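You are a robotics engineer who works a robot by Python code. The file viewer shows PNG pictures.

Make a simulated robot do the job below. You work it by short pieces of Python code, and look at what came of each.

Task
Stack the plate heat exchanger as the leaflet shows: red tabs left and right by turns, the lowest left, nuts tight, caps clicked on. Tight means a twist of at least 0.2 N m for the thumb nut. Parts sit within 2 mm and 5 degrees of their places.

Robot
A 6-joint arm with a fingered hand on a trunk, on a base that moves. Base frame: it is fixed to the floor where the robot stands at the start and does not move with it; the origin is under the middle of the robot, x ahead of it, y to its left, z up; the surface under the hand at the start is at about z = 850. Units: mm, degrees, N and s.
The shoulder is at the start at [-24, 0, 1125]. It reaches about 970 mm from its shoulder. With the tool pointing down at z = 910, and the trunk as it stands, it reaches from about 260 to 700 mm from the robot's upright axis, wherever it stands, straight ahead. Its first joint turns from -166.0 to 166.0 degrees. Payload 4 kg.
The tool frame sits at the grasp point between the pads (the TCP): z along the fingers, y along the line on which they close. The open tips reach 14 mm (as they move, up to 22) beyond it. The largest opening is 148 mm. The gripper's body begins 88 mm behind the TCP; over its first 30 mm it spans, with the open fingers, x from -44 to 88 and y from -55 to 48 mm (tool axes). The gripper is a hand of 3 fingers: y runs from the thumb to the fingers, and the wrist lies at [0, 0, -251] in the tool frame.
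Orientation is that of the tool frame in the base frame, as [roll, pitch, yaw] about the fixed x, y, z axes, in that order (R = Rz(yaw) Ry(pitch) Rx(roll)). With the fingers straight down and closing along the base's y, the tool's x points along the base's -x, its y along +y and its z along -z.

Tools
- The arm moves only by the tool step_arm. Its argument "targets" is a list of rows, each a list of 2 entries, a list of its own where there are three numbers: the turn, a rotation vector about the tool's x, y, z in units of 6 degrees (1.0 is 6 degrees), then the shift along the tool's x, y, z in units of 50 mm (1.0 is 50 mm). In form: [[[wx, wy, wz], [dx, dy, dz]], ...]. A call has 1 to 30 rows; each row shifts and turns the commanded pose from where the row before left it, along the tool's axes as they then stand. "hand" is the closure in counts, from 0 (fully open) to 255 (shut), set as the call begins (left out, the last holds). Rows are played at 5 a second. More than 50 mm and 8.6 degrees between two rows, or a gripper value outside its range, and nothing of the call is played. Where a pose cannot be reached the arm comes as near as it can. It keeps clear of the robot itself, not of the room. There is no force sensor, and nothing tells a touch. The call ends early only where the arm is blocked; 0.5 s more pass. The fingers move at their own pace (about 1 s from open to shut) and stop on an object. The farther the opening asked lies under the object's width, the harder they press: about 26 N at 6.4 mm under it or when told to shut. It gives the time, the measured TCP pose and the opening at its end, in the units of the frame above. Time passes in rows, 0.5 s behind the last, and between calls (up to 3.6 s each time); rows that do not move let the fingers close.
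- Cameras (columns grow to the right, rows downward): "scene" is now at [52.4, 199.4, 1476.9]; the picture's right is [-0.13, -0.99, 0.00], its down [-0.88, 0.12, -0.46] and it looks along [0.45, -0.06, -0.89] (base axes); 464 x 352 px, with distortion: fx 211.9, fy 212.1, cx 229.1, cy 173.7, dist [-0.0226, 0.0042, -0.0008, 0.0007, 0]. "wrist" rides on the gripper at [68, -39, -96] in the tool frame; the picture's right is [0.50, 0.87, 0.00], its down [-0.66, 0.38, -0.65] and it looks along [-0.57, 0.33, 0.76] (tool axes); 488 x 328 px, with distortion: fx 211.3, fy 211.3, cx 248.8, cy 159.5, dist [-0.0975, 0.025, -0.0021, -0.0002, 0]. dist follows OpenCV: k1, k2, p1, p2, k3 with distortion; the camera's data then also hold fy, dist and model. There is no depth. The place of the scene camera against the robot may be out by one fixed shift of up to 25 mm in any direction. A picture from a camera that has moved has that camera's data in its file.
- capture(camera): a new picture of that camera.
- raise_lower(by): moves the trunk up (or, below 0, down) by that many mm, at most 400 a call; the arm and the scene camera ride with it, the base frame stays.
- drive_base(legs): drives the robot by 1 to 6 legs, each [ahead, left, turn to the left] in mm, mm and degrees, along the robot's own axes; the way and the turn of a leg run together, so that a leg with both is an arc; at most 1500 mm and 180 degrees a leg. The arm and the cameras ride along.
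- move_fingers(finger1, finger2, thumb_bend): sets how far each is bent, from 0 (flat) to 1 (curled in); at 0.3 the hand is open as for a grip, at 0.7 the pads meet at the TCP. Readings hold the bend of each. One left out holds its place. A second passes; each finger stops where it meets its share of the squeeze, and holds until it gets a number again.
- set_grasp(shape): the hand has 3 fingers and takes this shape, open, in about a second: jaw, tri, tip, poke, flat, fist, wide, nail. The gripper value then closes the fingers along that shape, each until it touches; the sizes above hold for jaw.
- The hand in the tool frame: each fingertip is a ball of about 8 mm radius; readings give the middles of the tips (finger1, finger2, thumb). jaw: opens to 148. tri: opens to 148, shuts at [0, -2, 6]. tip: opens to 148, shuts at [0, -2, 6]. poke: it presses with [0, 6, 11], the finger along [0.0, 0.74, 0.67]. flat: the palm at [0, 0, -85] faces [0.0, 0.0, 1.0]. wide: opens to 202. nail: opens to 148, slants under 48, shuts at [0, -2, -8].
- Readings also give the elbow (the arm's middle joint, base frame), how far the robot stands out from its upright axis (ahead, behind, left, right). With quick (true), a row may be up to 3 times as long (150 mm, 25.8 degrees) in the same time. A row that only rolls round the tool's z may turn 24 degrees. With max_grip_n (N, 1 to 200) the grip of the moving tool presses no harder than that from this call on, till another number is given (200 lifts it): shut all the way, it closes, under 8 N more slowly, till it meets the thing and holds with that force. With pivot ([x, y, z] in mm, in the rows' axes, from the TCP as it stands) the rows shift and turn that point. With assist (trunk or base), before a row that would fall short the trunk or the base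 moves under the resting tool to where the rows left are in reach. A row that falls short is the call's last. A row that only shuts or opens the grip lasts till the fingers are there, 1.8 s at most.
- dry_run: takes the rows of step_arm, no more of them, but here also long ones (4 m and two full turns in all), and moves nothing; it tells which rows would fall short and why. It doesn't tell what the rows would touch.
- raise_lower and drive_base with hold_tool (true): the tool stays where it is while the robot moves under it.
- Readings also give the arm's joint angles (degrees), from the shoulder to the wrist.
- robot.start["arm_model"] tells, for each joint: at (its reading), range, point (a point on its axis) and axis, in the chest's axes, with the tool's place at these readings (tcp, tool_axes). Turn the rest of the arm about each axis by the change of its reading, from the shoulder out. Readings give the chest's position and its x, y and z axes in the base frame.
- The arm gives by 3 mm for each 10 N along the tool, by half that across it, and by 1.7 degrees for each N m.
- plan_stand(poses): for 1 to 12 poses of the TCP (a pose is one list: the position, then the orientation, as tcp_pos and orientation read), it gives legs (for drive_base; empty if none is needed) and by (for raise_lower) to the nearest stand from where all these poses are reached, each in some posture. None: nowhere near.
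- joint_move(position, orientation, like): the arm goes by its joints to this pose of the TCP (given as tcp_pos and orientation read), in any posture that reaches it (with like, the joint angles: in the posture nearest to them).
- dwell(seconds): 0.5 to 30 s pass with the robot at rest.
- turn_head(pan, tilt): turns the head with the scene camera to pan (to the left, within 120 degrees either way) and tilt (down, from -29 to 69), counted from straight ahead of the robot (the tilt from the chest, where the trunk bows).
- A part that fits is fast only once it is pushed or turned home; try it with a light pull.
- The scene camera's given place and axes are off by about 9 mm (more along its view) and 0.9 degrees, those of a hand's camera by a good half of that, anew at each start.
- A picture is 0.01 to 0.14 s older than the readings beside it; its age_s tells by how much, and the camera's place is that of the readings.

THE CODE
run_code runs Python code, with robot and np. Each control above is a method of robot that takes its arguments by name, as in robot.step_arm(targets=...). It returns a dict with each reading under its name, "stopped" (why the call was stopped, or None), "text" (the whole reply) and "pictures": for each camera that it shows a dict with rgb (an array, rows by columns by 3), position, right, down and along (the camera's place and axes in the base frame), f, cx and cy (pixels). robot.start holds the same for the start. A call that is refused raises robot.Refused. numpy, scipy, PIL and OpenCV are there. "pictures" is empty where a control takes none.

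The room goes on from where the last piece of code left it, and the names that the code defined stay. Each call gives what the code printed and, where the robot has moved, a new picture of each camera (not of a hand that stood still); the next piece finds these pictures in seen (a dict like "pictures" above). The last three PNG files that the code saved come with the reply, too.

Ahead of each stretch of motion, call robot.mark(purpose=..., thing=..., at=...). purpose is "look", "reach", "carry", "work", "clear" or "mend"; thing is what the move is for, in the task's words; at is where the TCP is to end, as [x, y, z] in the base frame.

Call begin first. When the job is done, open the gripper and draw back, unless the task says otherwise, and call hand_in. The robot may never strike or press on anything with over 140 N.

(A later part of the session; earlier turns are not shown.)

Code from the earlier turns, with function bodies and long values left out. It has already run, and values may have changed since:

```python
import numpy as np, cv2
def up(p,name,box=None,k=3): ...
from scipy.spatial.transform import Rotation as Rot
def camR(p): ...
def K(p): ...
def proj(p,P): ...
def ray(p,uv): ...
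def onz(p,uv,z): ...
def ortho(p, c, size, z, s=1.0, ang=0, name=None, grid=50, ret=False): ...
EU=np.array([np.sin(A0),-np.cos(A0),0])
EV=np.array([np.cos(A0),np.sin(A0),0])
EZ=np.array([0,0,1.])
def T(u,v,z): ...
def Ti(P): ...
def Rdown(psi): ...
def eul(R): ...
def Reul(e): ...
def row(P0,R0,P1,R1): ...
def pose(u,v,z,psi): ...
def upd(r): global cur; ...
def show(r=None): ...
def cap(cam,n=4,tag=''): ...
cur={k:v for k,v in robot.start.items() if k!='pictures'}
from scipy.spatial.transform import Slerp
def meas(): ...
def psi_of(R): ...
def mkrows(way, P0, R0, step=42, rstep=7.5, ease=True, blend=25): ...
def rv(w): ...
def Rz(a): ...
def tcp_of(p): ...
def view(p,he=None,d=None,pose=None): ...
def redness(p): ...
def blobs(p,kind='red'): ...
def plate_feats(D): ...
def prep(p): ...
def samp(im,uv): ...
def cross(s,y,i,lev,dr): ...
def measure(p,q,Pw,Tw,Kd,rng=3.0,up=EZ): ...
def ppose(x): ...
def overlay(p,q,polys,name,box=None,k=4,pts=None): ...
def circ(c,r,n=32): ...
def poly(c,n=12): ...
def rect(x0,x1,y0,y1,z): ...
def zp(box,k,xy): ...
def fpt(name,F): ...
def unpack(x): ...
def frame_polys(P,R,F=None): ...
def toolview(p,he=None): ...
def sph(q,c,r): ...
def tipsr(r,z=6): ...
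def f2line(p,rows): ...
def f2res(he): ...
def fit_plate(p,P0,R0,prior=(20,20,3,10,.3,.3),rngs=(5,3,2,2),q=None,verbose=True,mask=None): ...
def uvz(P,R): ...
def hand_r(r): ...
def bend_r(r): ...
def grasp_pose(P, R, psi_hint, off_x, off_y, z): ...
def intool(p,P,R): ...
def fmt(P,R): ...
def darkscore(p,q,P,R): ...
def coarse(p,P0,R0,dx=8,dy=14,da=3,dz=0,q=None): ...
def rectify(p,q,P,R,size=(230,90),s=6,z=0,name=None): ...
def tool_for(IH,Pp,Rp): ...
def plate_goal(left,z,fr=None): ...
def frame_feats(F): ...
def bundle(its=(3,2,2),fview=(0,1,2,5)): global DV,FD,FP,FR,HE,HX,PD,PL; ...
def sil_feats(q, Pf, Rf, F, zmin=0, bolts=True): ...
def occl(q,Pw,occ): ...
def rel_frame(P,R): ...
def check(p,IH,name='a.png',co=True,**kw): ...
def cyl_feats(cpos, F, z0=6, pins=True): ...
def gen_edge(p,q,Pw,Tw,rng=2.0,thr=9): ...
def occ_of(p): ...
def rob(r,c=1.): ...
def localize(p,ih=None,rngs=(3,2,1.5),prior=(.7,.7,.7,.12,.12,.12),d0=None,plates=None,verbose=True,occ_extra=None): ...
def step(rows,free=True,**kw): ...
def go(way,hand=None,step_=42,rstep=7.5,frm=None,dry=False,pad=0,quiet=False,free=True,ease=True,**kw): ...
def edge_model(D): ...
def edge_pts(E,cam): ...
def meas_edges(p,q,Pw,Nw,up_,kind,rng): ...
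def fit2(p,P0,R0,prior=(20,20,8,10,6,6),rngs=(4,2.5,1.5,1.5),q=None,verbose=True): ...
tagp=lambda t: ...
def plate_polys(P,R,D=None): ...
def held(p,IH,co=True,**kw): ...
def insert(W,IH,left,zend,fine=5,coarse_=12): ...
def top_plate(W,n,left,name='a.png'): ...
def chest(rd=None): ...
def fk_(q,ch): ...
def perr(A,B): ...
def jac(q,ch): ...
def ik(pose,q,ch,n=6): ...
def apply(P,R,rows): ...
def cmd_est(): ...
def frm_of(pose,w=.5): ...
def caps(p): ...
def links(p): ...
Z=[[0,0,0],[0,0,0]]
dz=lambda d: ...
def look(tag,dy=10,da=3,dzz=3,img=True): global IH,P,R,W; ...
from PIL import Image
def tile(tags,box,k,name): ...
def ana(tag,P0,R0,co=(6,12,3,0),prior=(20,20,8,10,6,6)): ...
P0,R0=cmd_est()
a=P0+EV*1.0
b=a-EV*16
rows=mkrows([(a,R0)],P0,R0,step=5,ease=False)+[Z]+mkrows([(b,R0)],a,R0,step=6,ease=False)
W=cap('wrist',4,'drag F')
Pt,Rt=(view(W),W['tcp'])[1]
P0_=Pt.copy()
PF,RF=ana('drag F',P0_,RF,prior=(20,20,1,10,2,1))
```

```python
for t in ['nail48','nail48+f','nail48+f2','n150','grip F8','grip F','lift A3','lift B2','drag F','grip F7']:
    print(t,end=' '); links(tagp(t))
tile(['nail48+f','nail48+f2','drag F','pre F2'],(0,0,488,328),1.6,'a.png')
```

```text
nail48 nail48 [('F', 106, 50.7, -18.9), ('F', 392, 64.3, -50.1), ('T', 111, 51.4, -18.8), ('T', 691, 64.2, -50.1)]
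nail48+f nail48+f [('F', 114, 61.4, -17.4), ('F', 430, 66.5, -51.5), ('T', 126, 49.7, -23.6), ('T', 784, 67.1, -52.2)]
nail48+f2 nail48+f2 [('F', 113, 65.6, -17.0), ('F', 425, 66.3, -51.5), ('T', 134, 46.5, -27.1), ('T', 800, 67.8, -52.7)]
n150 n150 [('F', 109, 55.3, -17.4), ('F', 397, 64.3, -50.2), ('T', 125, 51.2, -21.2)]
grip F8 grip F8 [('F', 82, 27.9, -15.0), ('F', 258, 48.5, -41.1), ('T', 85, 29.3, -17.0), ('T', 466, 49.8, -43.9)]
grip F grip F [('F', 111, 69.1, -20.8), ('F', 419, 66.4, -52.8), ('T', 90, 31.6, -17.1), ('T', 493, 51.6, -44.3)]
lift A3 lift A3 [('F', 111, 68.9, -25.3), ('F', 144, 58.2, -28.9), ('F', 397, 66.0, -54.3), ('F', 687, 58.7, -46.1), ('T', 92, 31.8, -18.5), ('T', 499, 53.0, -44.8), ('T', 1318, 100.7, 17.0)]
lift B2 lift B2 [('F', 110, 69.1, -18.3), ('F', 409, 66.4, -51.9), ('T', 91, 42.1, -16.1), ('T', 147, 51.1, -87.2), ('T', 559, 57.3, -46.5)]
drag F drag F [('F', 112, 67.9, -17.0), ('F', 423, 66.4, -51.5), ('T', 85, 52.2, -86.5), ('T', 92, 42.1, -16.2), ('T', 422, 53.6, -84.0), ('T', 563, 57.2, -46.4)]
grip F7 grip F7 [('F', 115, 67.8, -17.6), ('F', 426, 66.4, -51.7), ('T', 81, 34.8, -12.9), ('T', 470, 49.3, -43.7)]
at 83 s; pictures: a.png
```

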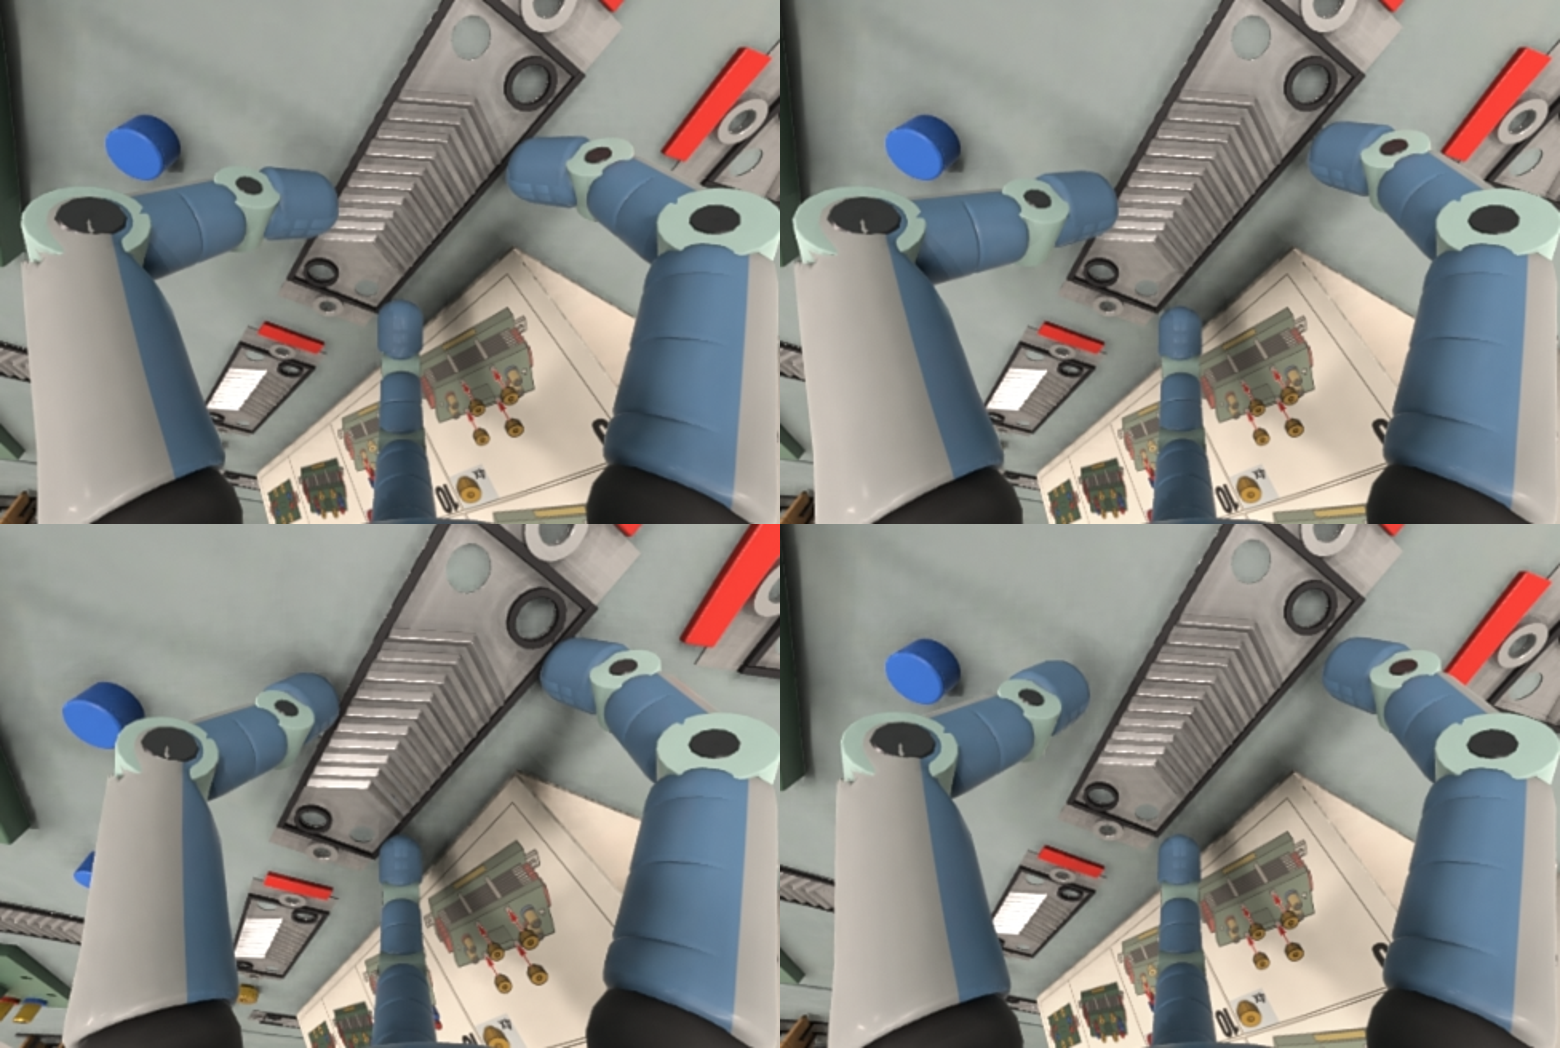

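```python
robot.mark(purpose='mend',thing='plate 3',at=cur['tcp_pos'])
step([Z],free=False,max_grip_n=20)
r=upd(robot.move_fingers(thumb_bend=0.635)); show()
def lookT(tag,prior=(20,20,3,10,6,2),img=True):
    global W,PF,RF
    W=cap('wrist',4,tag); view(W); PF,RF=ana(tag,PF,RF,prior=prior); links(W)
lookT('grip F12')
```

```text
t 84.9 stopped None tcp [572.2, 172.4, 867.0] uvz [113.6 104.9 867. ] ori [179.5, -0.6, 124.0] w 61.0 fingers bend [0.42, 0.42, 0.59] 
 tips [[52.1, 29.2, 6.1], [-52.9, 26.7, 5.0], [0.0, -26.1, 5.8]] 
 q [21.3, 43.0, 0.0, 85.0, 4.8, 44.8, -22.2] base [32.4, 31.8, 36.5] chest [-14.1, 0.6, 1129.9]
grip F12 plate [114.68 111.55 852.35 168.24   0.02   0.22] tcp z 867.6 
   tips in plate [[56.4, -14.3, 10.1], [-47.7, -27.8, 9.8], [-3.5, 32.4, 9.2]] tip z [np.float64(862.2), np.float64(862.3), np.float64(861.6)]
grip F12 [('F', 121, 68.0, -15.8), ('F', 433, 66.2, -51.0), ('T', 93, 35.4, -16.9), ('T', 138, 52.4, -87.2), ('T', 477, 53.1, -84.6)]
at 85 s; pictures: scene, wrist
```

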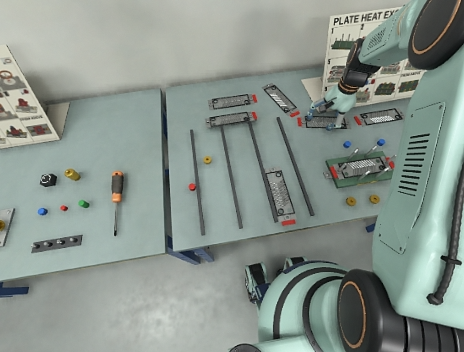

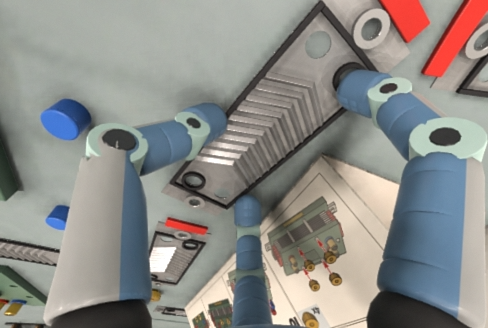

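```python
P0,R0=cmd_est(); print('cmd',Ti(P0).round(1))
Rr=Rz(8); c=PF.copy()
b=c+Rr@(P0-c)-EV*22; b[2]=P0[2]-0.3
robot.mark(purpose='mend',thing='plate 3',at=[float(x) for x in b])
r=step(mkrows([(b,Rr@R0)],P0,R0,step=8,rstep=3),free=False); show()
PF=PF-EV*20; RF=Rr@RF
lookT('drag F2',prior=(20,20,1,10,2,1))
q=view(W); overlay(W,q,plate_polys(PF,RF),'a.png',k=3,pts=W['m'])
```

```text
cmd [113.7 105.8 865.3]
t 86.2 stopped None tcp [556.9, 160.6, 868.3] uvz [113.9  85.6 868.3] ori [179.4, -0.4, 131.7] w 58.0 fingers bend [0.41, 0.39, 0.63] 
 tips [[54.9, 27.3, 5.8], [-57.4, 31.3, 5.6], [-0.4, -20.5, 6.8]] 
 q [22.1, 40.8, 0.0, 89.9, 5.1, 42.2, -31.2] base [32.5, 31.8, 36.5] chest [-14.0, 0.6, 1129.9]
drag F2 plate [114.4  108.66 853.36 165.81   0.09   0.16] tcp z 868.2 
   tips in plate [[55.3, 15.0, 9.8], [-49.6, -25.2, 9.0], [-12.5, 42.3, 7.8]] tip z [np.float64(863.0), np.float64(862.5), np.float64(861.2)]
drag F2 [('F', 72, 79.9, -45.2), ('F', 131, 72.1, -11.0), ('F', 489, 68.4, -50.5), ('T', 90, 31.9, -16.3), ('T', 480, 50.9, -44.1)]
at 86 s; pictures: scene, wrist, a.png
```

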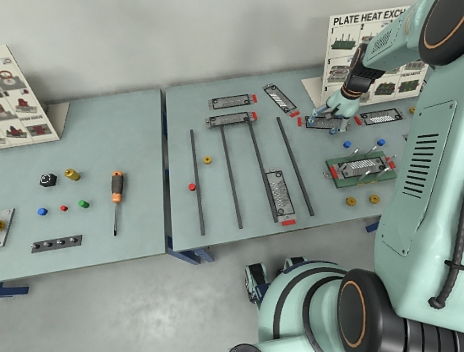

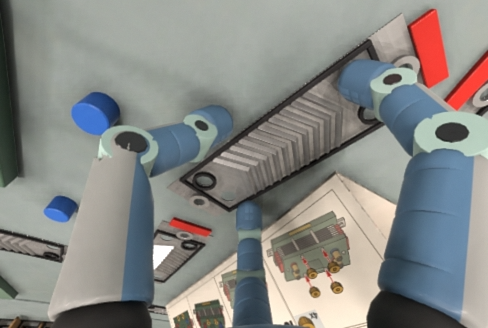

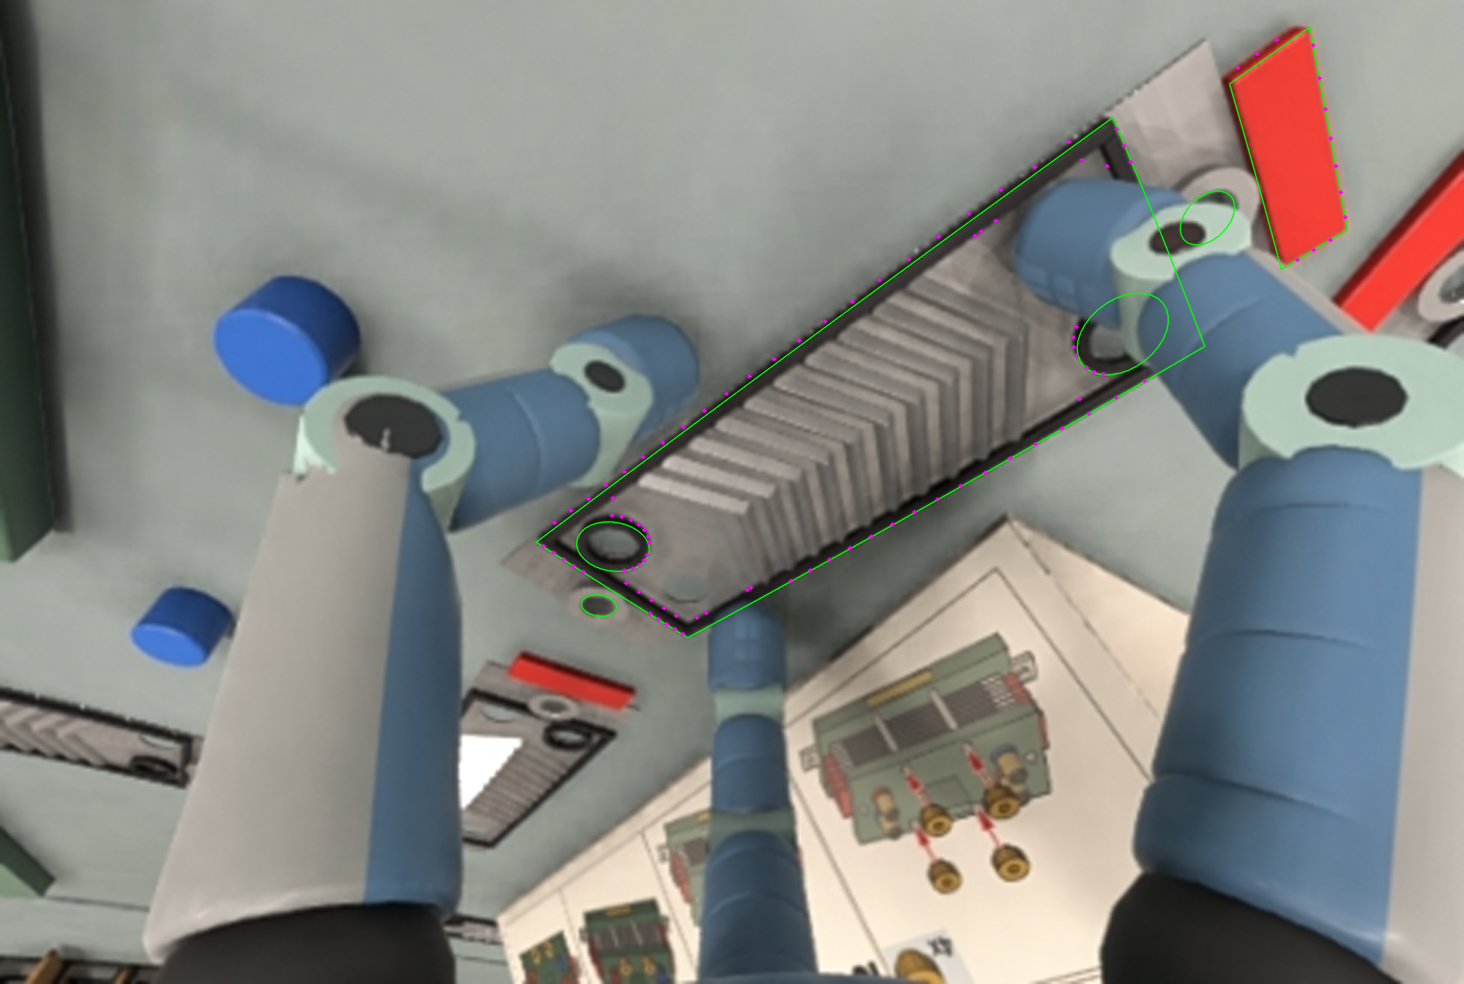

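```python
import cv2
def gray(p): return cv2.cvtColor(np.clip(p['rgb'],0,255).astype(np.uint8),cv2.COLOR_RGB2GRAY)
def plane_img(p,v0,lean,u=(95,260),h=(0,130),s=3):
    q=view(p); U,H=np.meshgrid(np.arange(u[0],u[1],1/s),np.arange(h[1],h[0],-1/s))
    X=np.array([T(0,0,0)])+U.reshape(-1,1)*EU+(v0+H.reshape(-1,1)*np.tan(np.radians(lean)))*EV+(850.6+H.reshape(-1,1))*EZ
    px=proj(q,X).astype(np.float32).reshape(U.shape+(2,))
    return cv2.remap(np.clip(p['rgb'],0,255).astype(np.uint8),px[...,0],px[...,1],cv2.INTER_CUBIC)
tags=['drag F2','ctx2 F','n150','nail48']
def score(v0,lean):
    ims=[plane_img(tagp(t),v0,lean,s=1.5).astype(np.float32) for t in tags]
    ms=[cv2.erode(((m[...,0]>=m[...,2]-2)&(m.sum(2)>0)).astype(np.uint8),np.ones((7,7)))>0 for m in ims]
    gs=[cv2.GaussianBlur(m.mean(2),(0,0),1.2)-cv2.GaussianBlur(m.mean(2),(0,0),5) for m in ims]
    o=[]
    for i in range(4):
        for j in range(i):
            k=ms[i]&ms[j]
            if k.sum()>500: o.append(np.corrcoef(gs[i][k],gs[j][k])[0,1])
    return np.mean(o)
res=sorted([(round(score(v0,l),3),v0,l) for v0 in range(146,176,2) for l in range(6,34,2)],reverse=True)[:8]; print(res)
Image.fromarray(np.vstack([np.hstack([plane_img(tagp(t),*res[0][1:]) for t in tags[i:i+2]]) for i in (0,2)])).save('a.png')
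```

```text
[(np.float64(0.672), 156, 30), (np.float64(0.669), 154, 32), (np.float64(0.668), 158, 28), (np.float64(0.659), 152, 32), (np.float64(0.654), 154, 30), (np.float64(0.651), 158, 30), (np.float64(0.645), 160, 26), (np.float64(0.644), 156, 28)]
at 86 s; pictures: a.png
```

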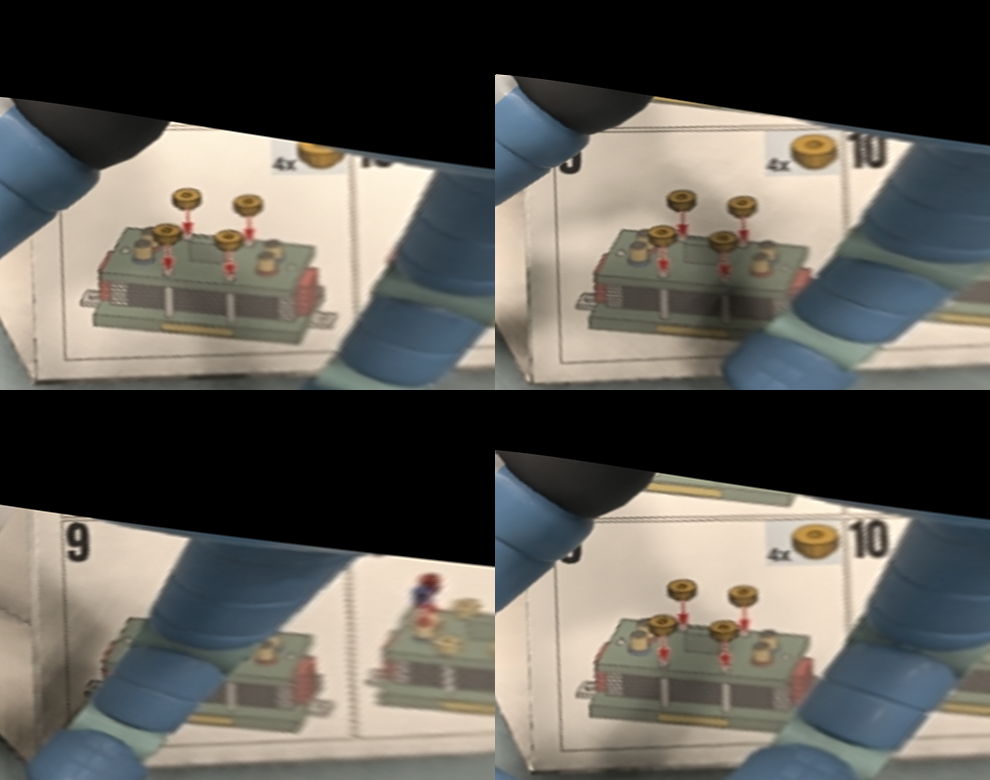

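```python
A_T=np.array([.866025,-.5,0]); B_T=np.array([.5,.866025,0]); MT=np.c_[A_T,B_T,[0,0,1]]
TZ=850.6
def pinch_pose(P,R,sign=1,pitch=10,r=38,zt=-0.5,s=10,h=10.2,off=0):
    a=sign*R[:,0].copy(); a[2]=0; a/=np.linalg.norm(a); z=np.array([0,0,-1.]); b=np.cross(z,a); t=np.radians(pitch)
    Rt=np.c_[a*np.cos(t)+z*np.sin(t),b,z*np.cos(t)-a*np.sin(t)]@MT.T
    m=P-s*a+off*b; m[2]=TZ+h
    return m-Rt@(.5*r*A_T+[0,0,zt]),Rt
g=pinch_pose(PF,RF,h=18); print(Ti(g[0]).round(1),eul(g[1]))
P0,R0=cmd_est(); up_=P0+[0,0,12]
robot.mark(purpose='mend',thing='plate 3',at=[float(x) for x in g[0]])
go([(up_,R0),g],frm=(P0,R0),dry=True)
step(mkrows([(up_,R0)],P0,R0,ease=False),max_grip_n=200)
mid=(up_*.35+g[0]*.65); mid[2]=up_[2]+3
Rm=Slerp([0,1],Rot.from_matrix([R0,g[1]]))(.65).as_matrix()
go([(mid,Rm),g],frm=(up_,R0),hand=148,pad=2)
lookT('pre P1',prior=(20,20,1,10,2,1))
q=view(W); Pt,Rt=W['tcp']; overlay(W,q,plate_polys(PF,RF)+[sph(q,Pt+Rt@c,8) for c in cur['fingertips']],'a.png',k=3,pts=W['m'])
```

```text
[142.3 101.6 871.4] [174.96162947   8.64916409  82.42705071]
8 every row is in reach
t 89.0 stopped None tcp [585.7, 148.3, 871.2] uvz [141.  101.2 871.2] ori [175.1, 8.7, 82.6] w 61.9 nail bend [0.55, 0.55, 0.46] 
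 tips [[34.0, 18.9, -0.5], [-33.7, 20.4, 0.5], [0.4, -39.1, -0.7]] 
 q [19.5, 43.3, 0.0, 84.3, -10.5, 44.8, 31.4] base [32.5, 31.8, 36.5] chest [-14.9, 1.9, 1129.7]
 err uvz [-1.31 -0.38 -0.21] rot [-0.03  0.14  0.15]
pre P1 plate [112.95 101.27 852.73 160.29   0.24   0.08] tcp z 871.4 
   tips in plate [[-3.4, -40.5, 15.7], [-65.1, -13.9, 24.9], [-10.2, 26.2, 15.9]] tip z [np.float64(868.3), np.float64(877.7), np.float64(868.7)]
pre P1 [('F', 122, 55.5, -16.9), ('F', 402, 64.1, -49.9), ('T', 138, 50.3, -21.8), ('T', 313, 24.8, -75.8), ('T', 647, 76.3, -54.1)]
at 89 s; pictures: scene, wrist, a.png
```

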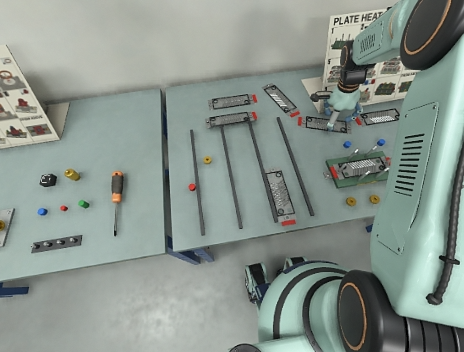

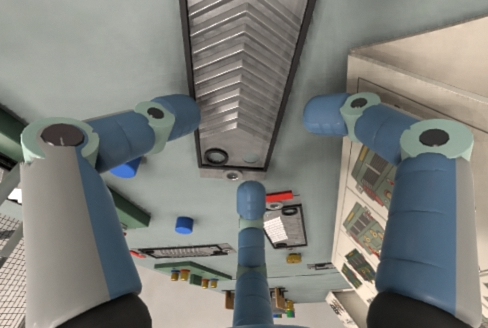

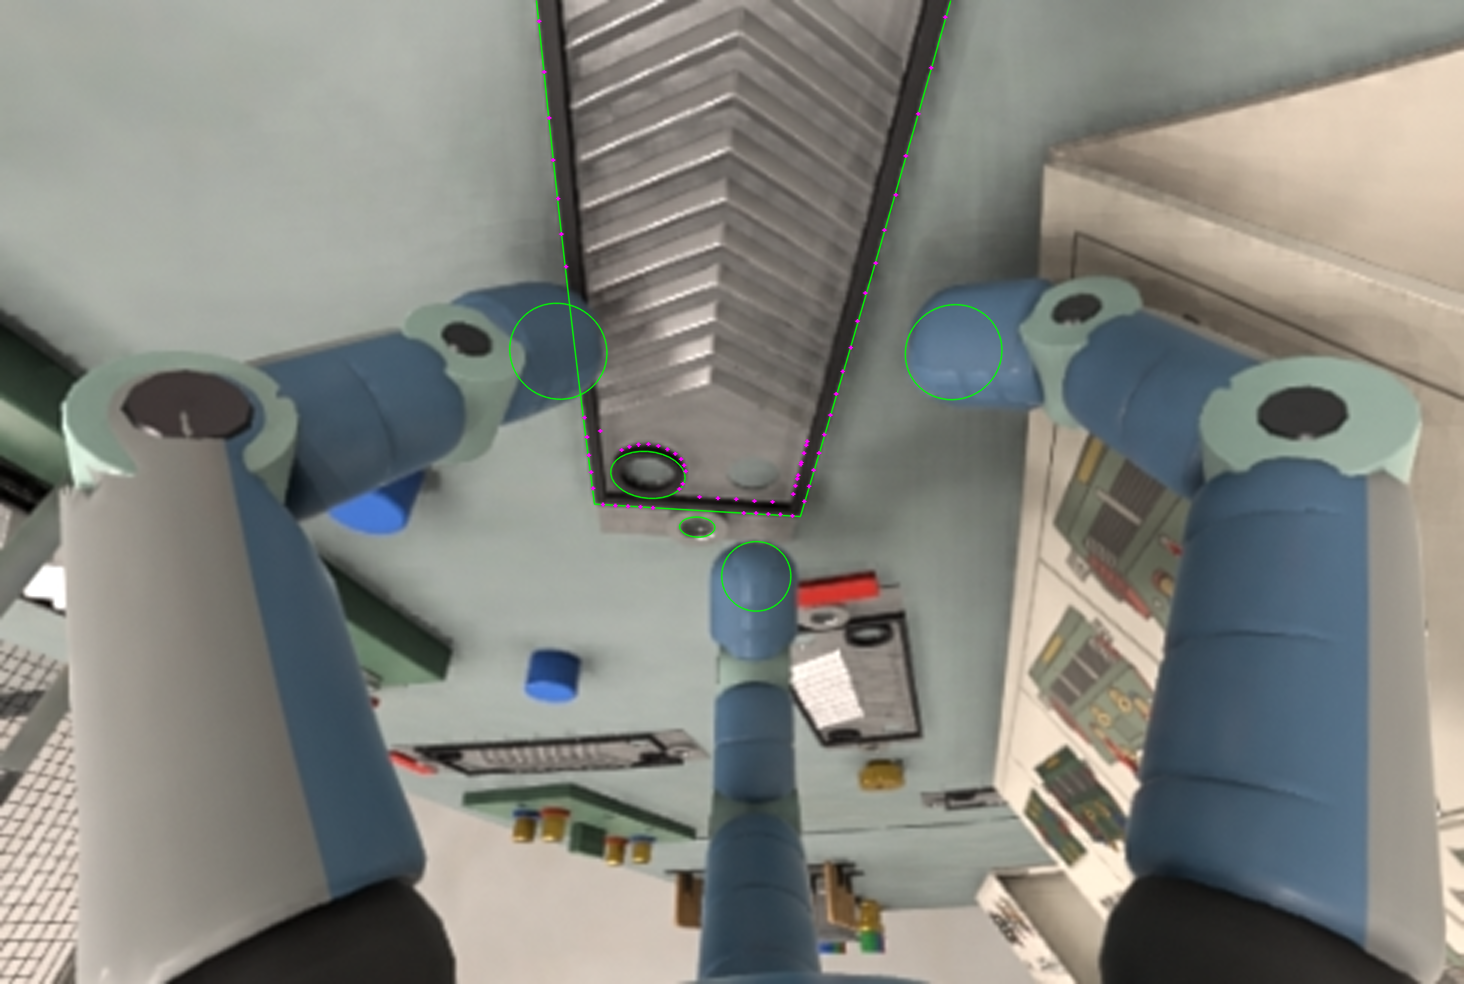

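```python
g=pinch_pose(PF,RF,r=39,zt=-0.6,h=9.0); g1=pinch_pose(PF,RF,r=39,zt=-0.6,h=17)
robot.mark(purpose='reach',thing='plate 3',at=[float(x) for x in g[0]])
P0,R0=W['tcp']
rows=mkrows([g1],P0,R0,step=6,rstep=3,ease=False)+mkrows([g],*g1,step=4,ease=False)
r=step(rows,free=False); show()
lookT('touch P1',prior=(20,20,1,10,2,1)); print('cmd z',cmd_est()[0][2].round(1),g[0][2].round(1))
q=view(W); Pt,Rt=W['tcp']; overlay(W,q,plate_polys(PF,RF)+[sph(q,Pt+Rt@c,8) for c in cur['fingertips']],'a.png',box=(110,20,400,240),k=5,pts=W['m'])
```

```text
t 90.2 stopped None tcp [579.0, 142.0, 863.8] uvz [142.   92.1 863.8] ori [175.0, 8.7, 76.9] w 61.9 nail bend [0.55, 0.55, 0.46] 
 tips [[34.0, 18.9, -0.5], [-33.7, 20.4, 0.5], [0.4, -39.1, -0.7]] 
 q [19.9, 43.4, 0.0, 85.7, -10.7, 44.2, 37.0] base [32.5, 31.8, 36.5] chest [-14.9, 1.9, 1129.7]
touch P1 plate [114.01 101.79 853.5  160.26   0.27   0.19] tcp z 864.0 
   tips in plate [[-10.6, -33.1, 7.6], [-69.2, -0.4, 16.7], [-10.6, 33.9, 7.6]] tip z [np.float64(861.0), np.float64(870.4), np.float64(861.3)]
touch P1 [('F', 121, 55.5, -16.8), ('F', 416, 64.1, -49.9), ('T', 146, 50.3, -21.8), ('T', 608, 74.3, -57.0)]
cmd z 862.4 862.4
at 90 s; pictures: scene, wrist, a.png
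```

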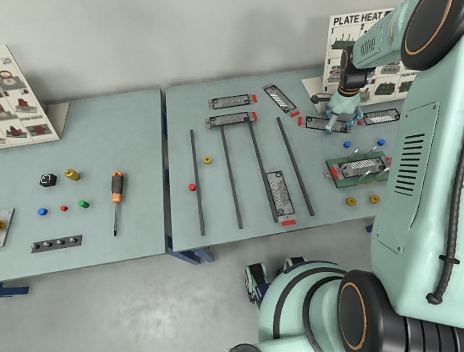

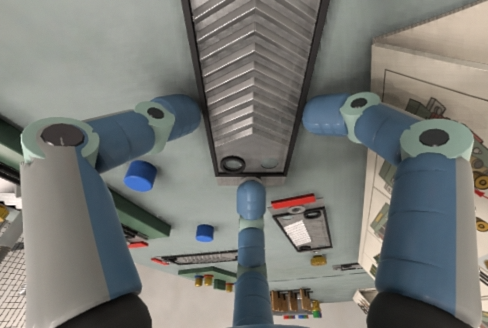

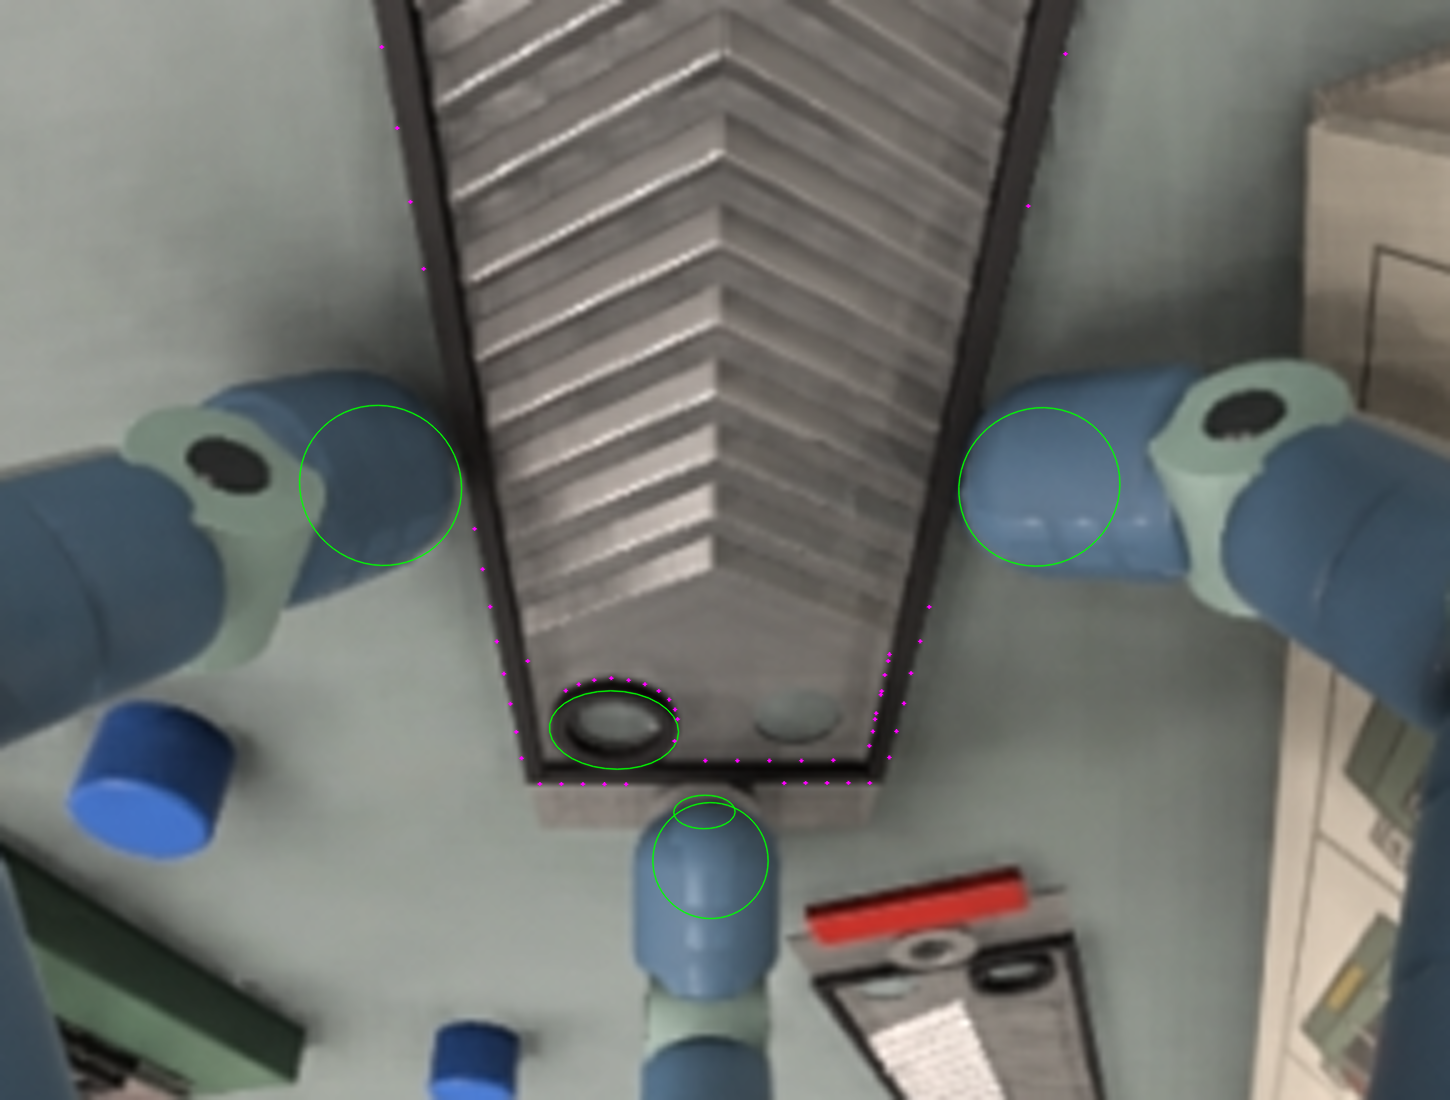

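```python
def wz(d,R=None):
    R=cmd_est()[1] if R is None else R
    return [[0,0,0],[float(x) for x in R.T@[0,0,d]/50]]
robot.mark(purpose='reach',thing='plate 3',at=cur['tcp_pos'])
r=step([wz(-2.5)],free=False,hand=158); show()
lookT('grip P1',prior=(20,20,2,10,3,3)); print('cmd z',cmd_est()[0][2].round(1))
q=view(W); Pt,Rt=W['tcp']; overlay(W,q,plate_polys(PF,RF)+[sph(q,Pt+Rt@c,8) for c in cur['fingertips']],'a.png',box=(110,20,400,240),k=5,pts=W['m'])
```

```text
t 90.9 stopped None tcp [579.5, 141.8, 861.2] uvz [142.5  92.4 861.2] ori [175.1, 8.6, 76.9] w 49.2 nail bend [0.58, 0.7, 0.48] 
 tips [[26.0, 21.9, -1.7], [-14.4, 9.0, -7.9], [-0.3, -32.5, -2.2]] 
 q [19.8, 43.8, 0.0, 85.3, -10.6, 44.2, 36.9] base [32.4, 31.8, 36.5] chest [-15.1, 1.9, 1129.7]
grip P1 plate [115.86 101.71 852.23 158.09  -0.01   0.2 ] tcp z 860.8 
   tips in plate [[-15.1, -32.1, 8.1], [-43.3, -1.8, 19.1], [-12.8, 28.3, 8.0]] tip z [np.float64(860.4), np.float64(871.5), np.float64(860.3)]
grip P1 [('F', 104, 51.2, -20.1), ('F', 369, 61.8, -50.0), ('T', 91, 21.2, -77.1), ('T', 128, 39.8, -70.6), ('T', 132, 46.8, -22.1)]
cmd z 859.9
at 91 s; pictures: scene, wrist, a.png
```

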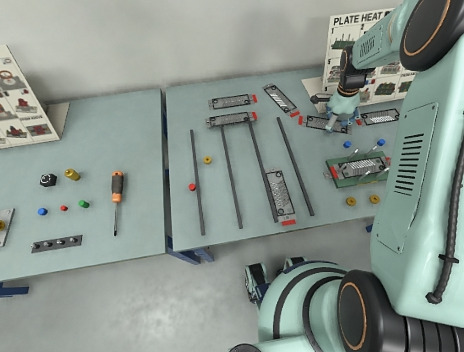

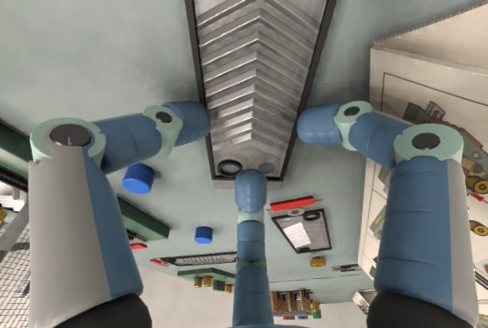

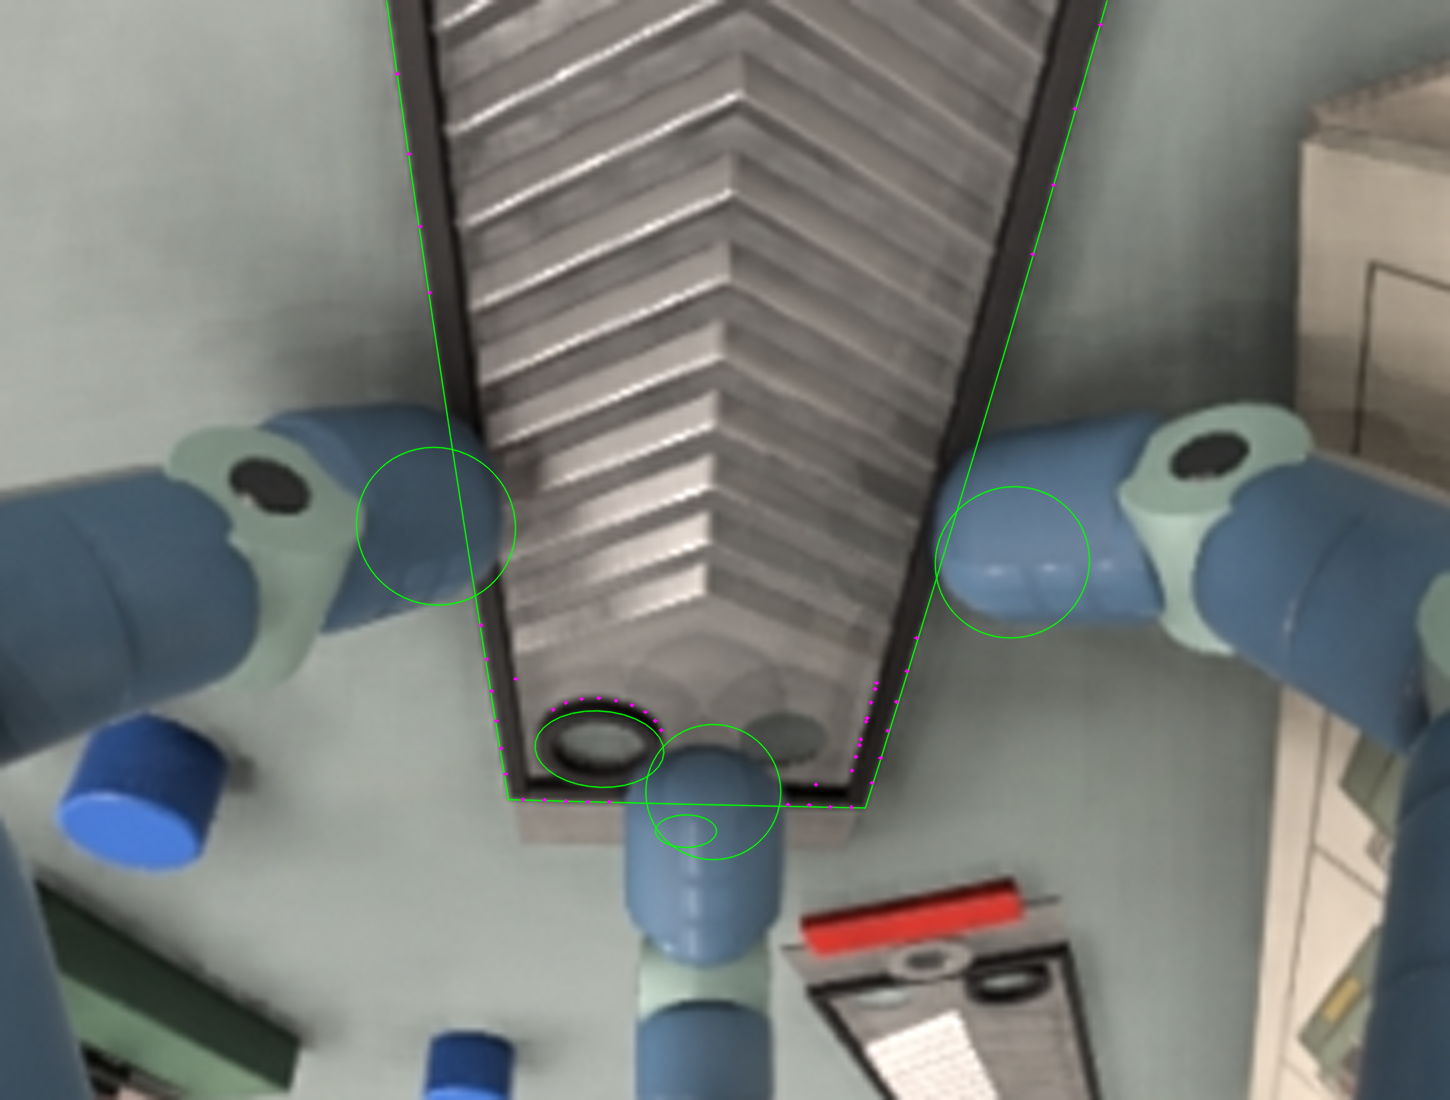

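```python
robot.mark(purpose='carry',thing='plate 3',at=[float(x) for x in np.array(cur['tcp_pos'])+[0,0,12]])
IH=intool(W,PF,RF)
r=step([wz(2.5),wz(3.5),wz(4),wz(4)],free=True); show()
def lookH(tag,box=(110,20,400,240),k=5,co=(4,6,3,9)):
    global W,PF,RF,IH
    W=cap('wrist',4,tag); q=view(W); Pt,Rt=W['tcp']
    PF,RF=ana(tag,Pt+Rt@IH[0],Rt@IH[1],co=co); IH=intool(W,PF,RF); links(W)
    overlay(W,q,plate_polys(PF,RF)+[sph(q,Pt+Rt@c,8) for c in cur['fingertips']],'a.png',box=box,k=k,pts=W['m'])
lookH('lift P1')
```

```text
t 92.2 stopped None tcp [580.7, 140.7, 874.3] uvz [144.1  92.7 874.3] ori [175.1, 8.7, 76.8] w 51.6 nail bend [0.57, 0.61, 0.46] 
 tips [[31.1, 20.2, -4.7], [-27.2, 16.1, -5.6], [-0.1, -36.2, -5.0]] 
 q [20.0, 42.5, 0.0, 85.5, -10.5, 45.3, 36.6] base [32.5, 31.8, 36.5] chest [-14.8, 1.8, 1129.7]
lift P1 plate [115.86 102.94 867.64 161.9    1.1    8.37] tcp z 874.5 
   tips in plate [[-14.1, -31.8, 7.2], [-61.5, 2.4, 9.0], [-11.0, 32.6, 6.6]] tip z [np.float64(876.2), np.float64(885.5), np.float64(876.4)]
lift P1 [('F', 125, 55.3, -20.8), ('F', 432, 66.0, -51.9), ('T', 129, 54.5, -19.3), ('T', 235, 20.4, -73.5)]
at 92 s; pictures: scene, wrist, a.png
```

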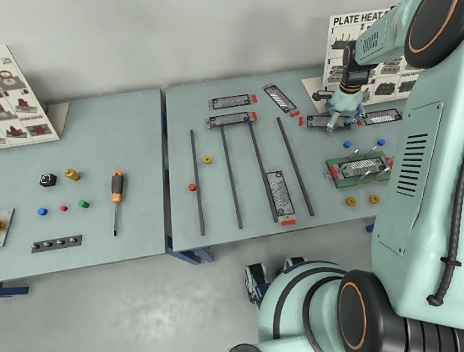

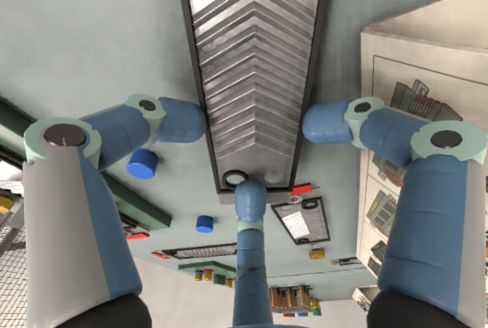

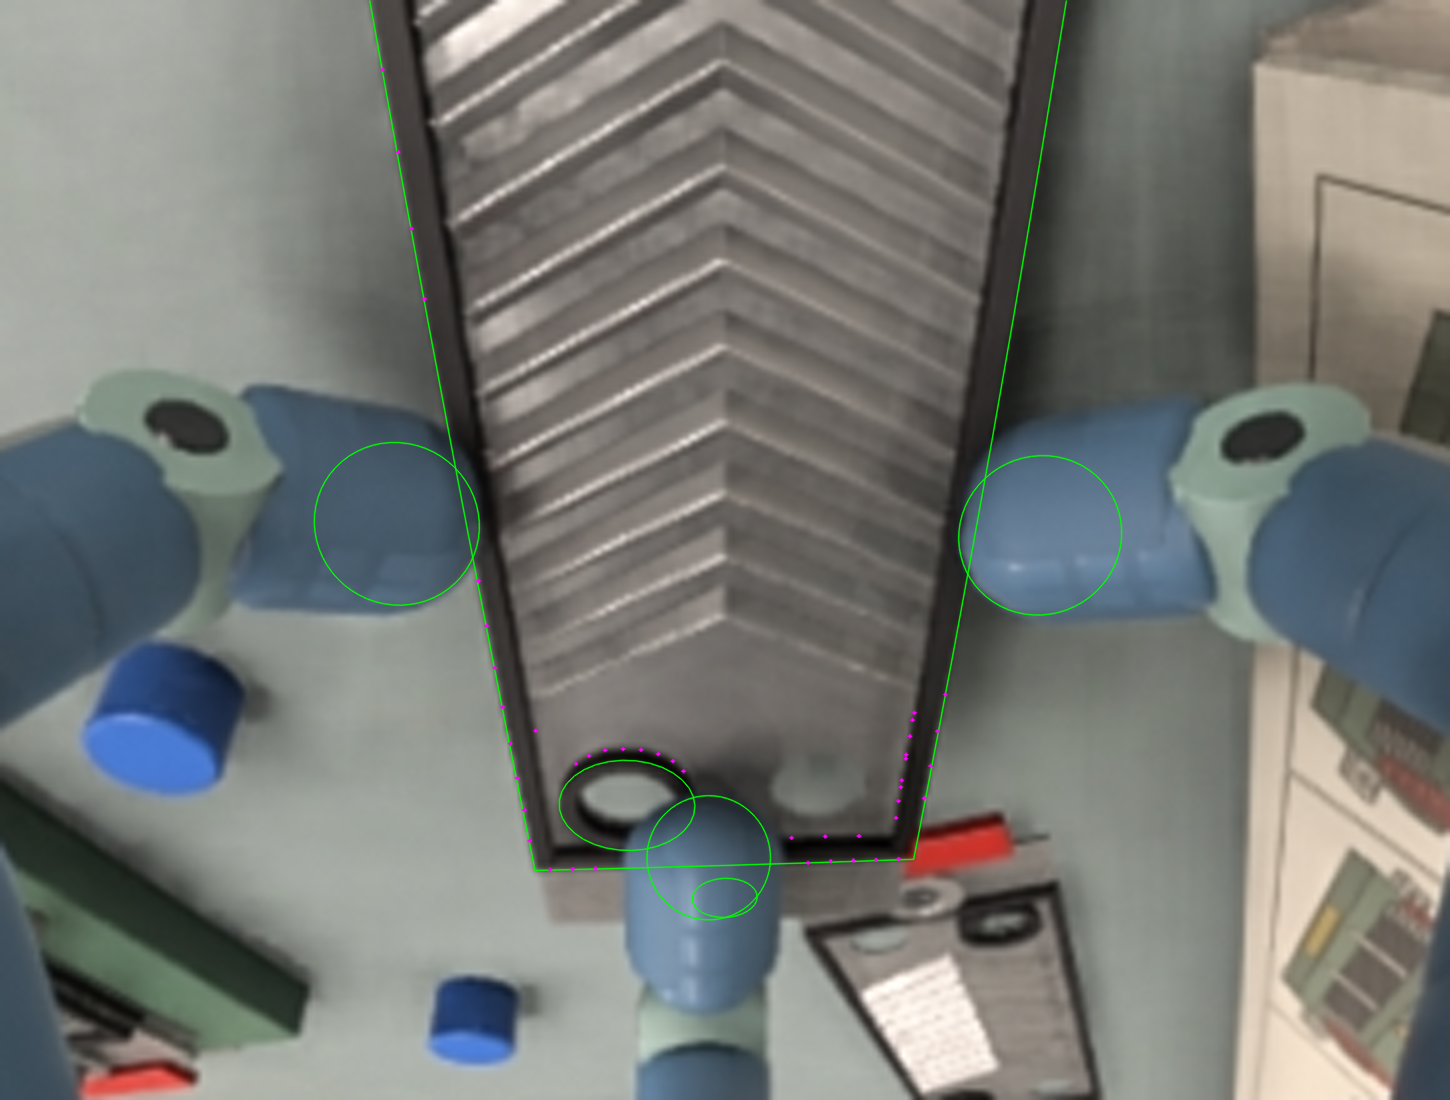

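```python
P0,R0=cmd_est()
a=RF[:,0].copy(); a[2]=0; a/=np.linalg.norm(a); Rl=Rz(np.degrees(np.arctan2(a[1],a[0])))
g=tool_for(IH,PF+[0,0,16],Rl)
robot.mark(purpose='carry',thing='plate 3',at=[float(x) for x in g[0]])
r=step([Z]+mkrows([g],*W['tcp'],step=6,rstep=3),hand=168,max_grip_n=8); show()
lookH('lift P2')
```

```text
t 93.7 stopped None tcp [580.1, 141.7, 883.9] uvz [142.9  92.8 883.9] ori [178.4, 0.9, 77.2] w 51.7 nail bend [0.57, 0.61, 0.47] 
 tips [[31.1, 20.2, -4.7], [-28.0, 16.2, -7.2], [-0.1, -36.2, -5.0]] 
 q [23.7, 40.8, 0.0, 86.3, 2.1, 44.9, 24.0] base [32.5, 31.8, 36.5] chest [-14.8, 1.9, 1129.7]
lift P2 plate [115.05 102.93 881.46 161.21  -0.45   0.76] tcp z 884.4 
   tips in plate [[-13.6, -32.1, 7.3], [-62.2, 1.9, 10.2], [-11.3, 32.4, 7.0]] tip z [np.float64(889.2), np.float64(892.5), np.float64(888.4)]
lift P2 [('F', 116, 54.9, -21.2), ('F', 426, 65.7, -52.0), ('T', 118, 54.8, -19.1), ('T', 153, 20.9, -81.4), ('T', 278, 20.3, -79.3), ('T', 540, 71.8, -60.3)]
at 94 s; pictures: scene, wrist, a.png
```

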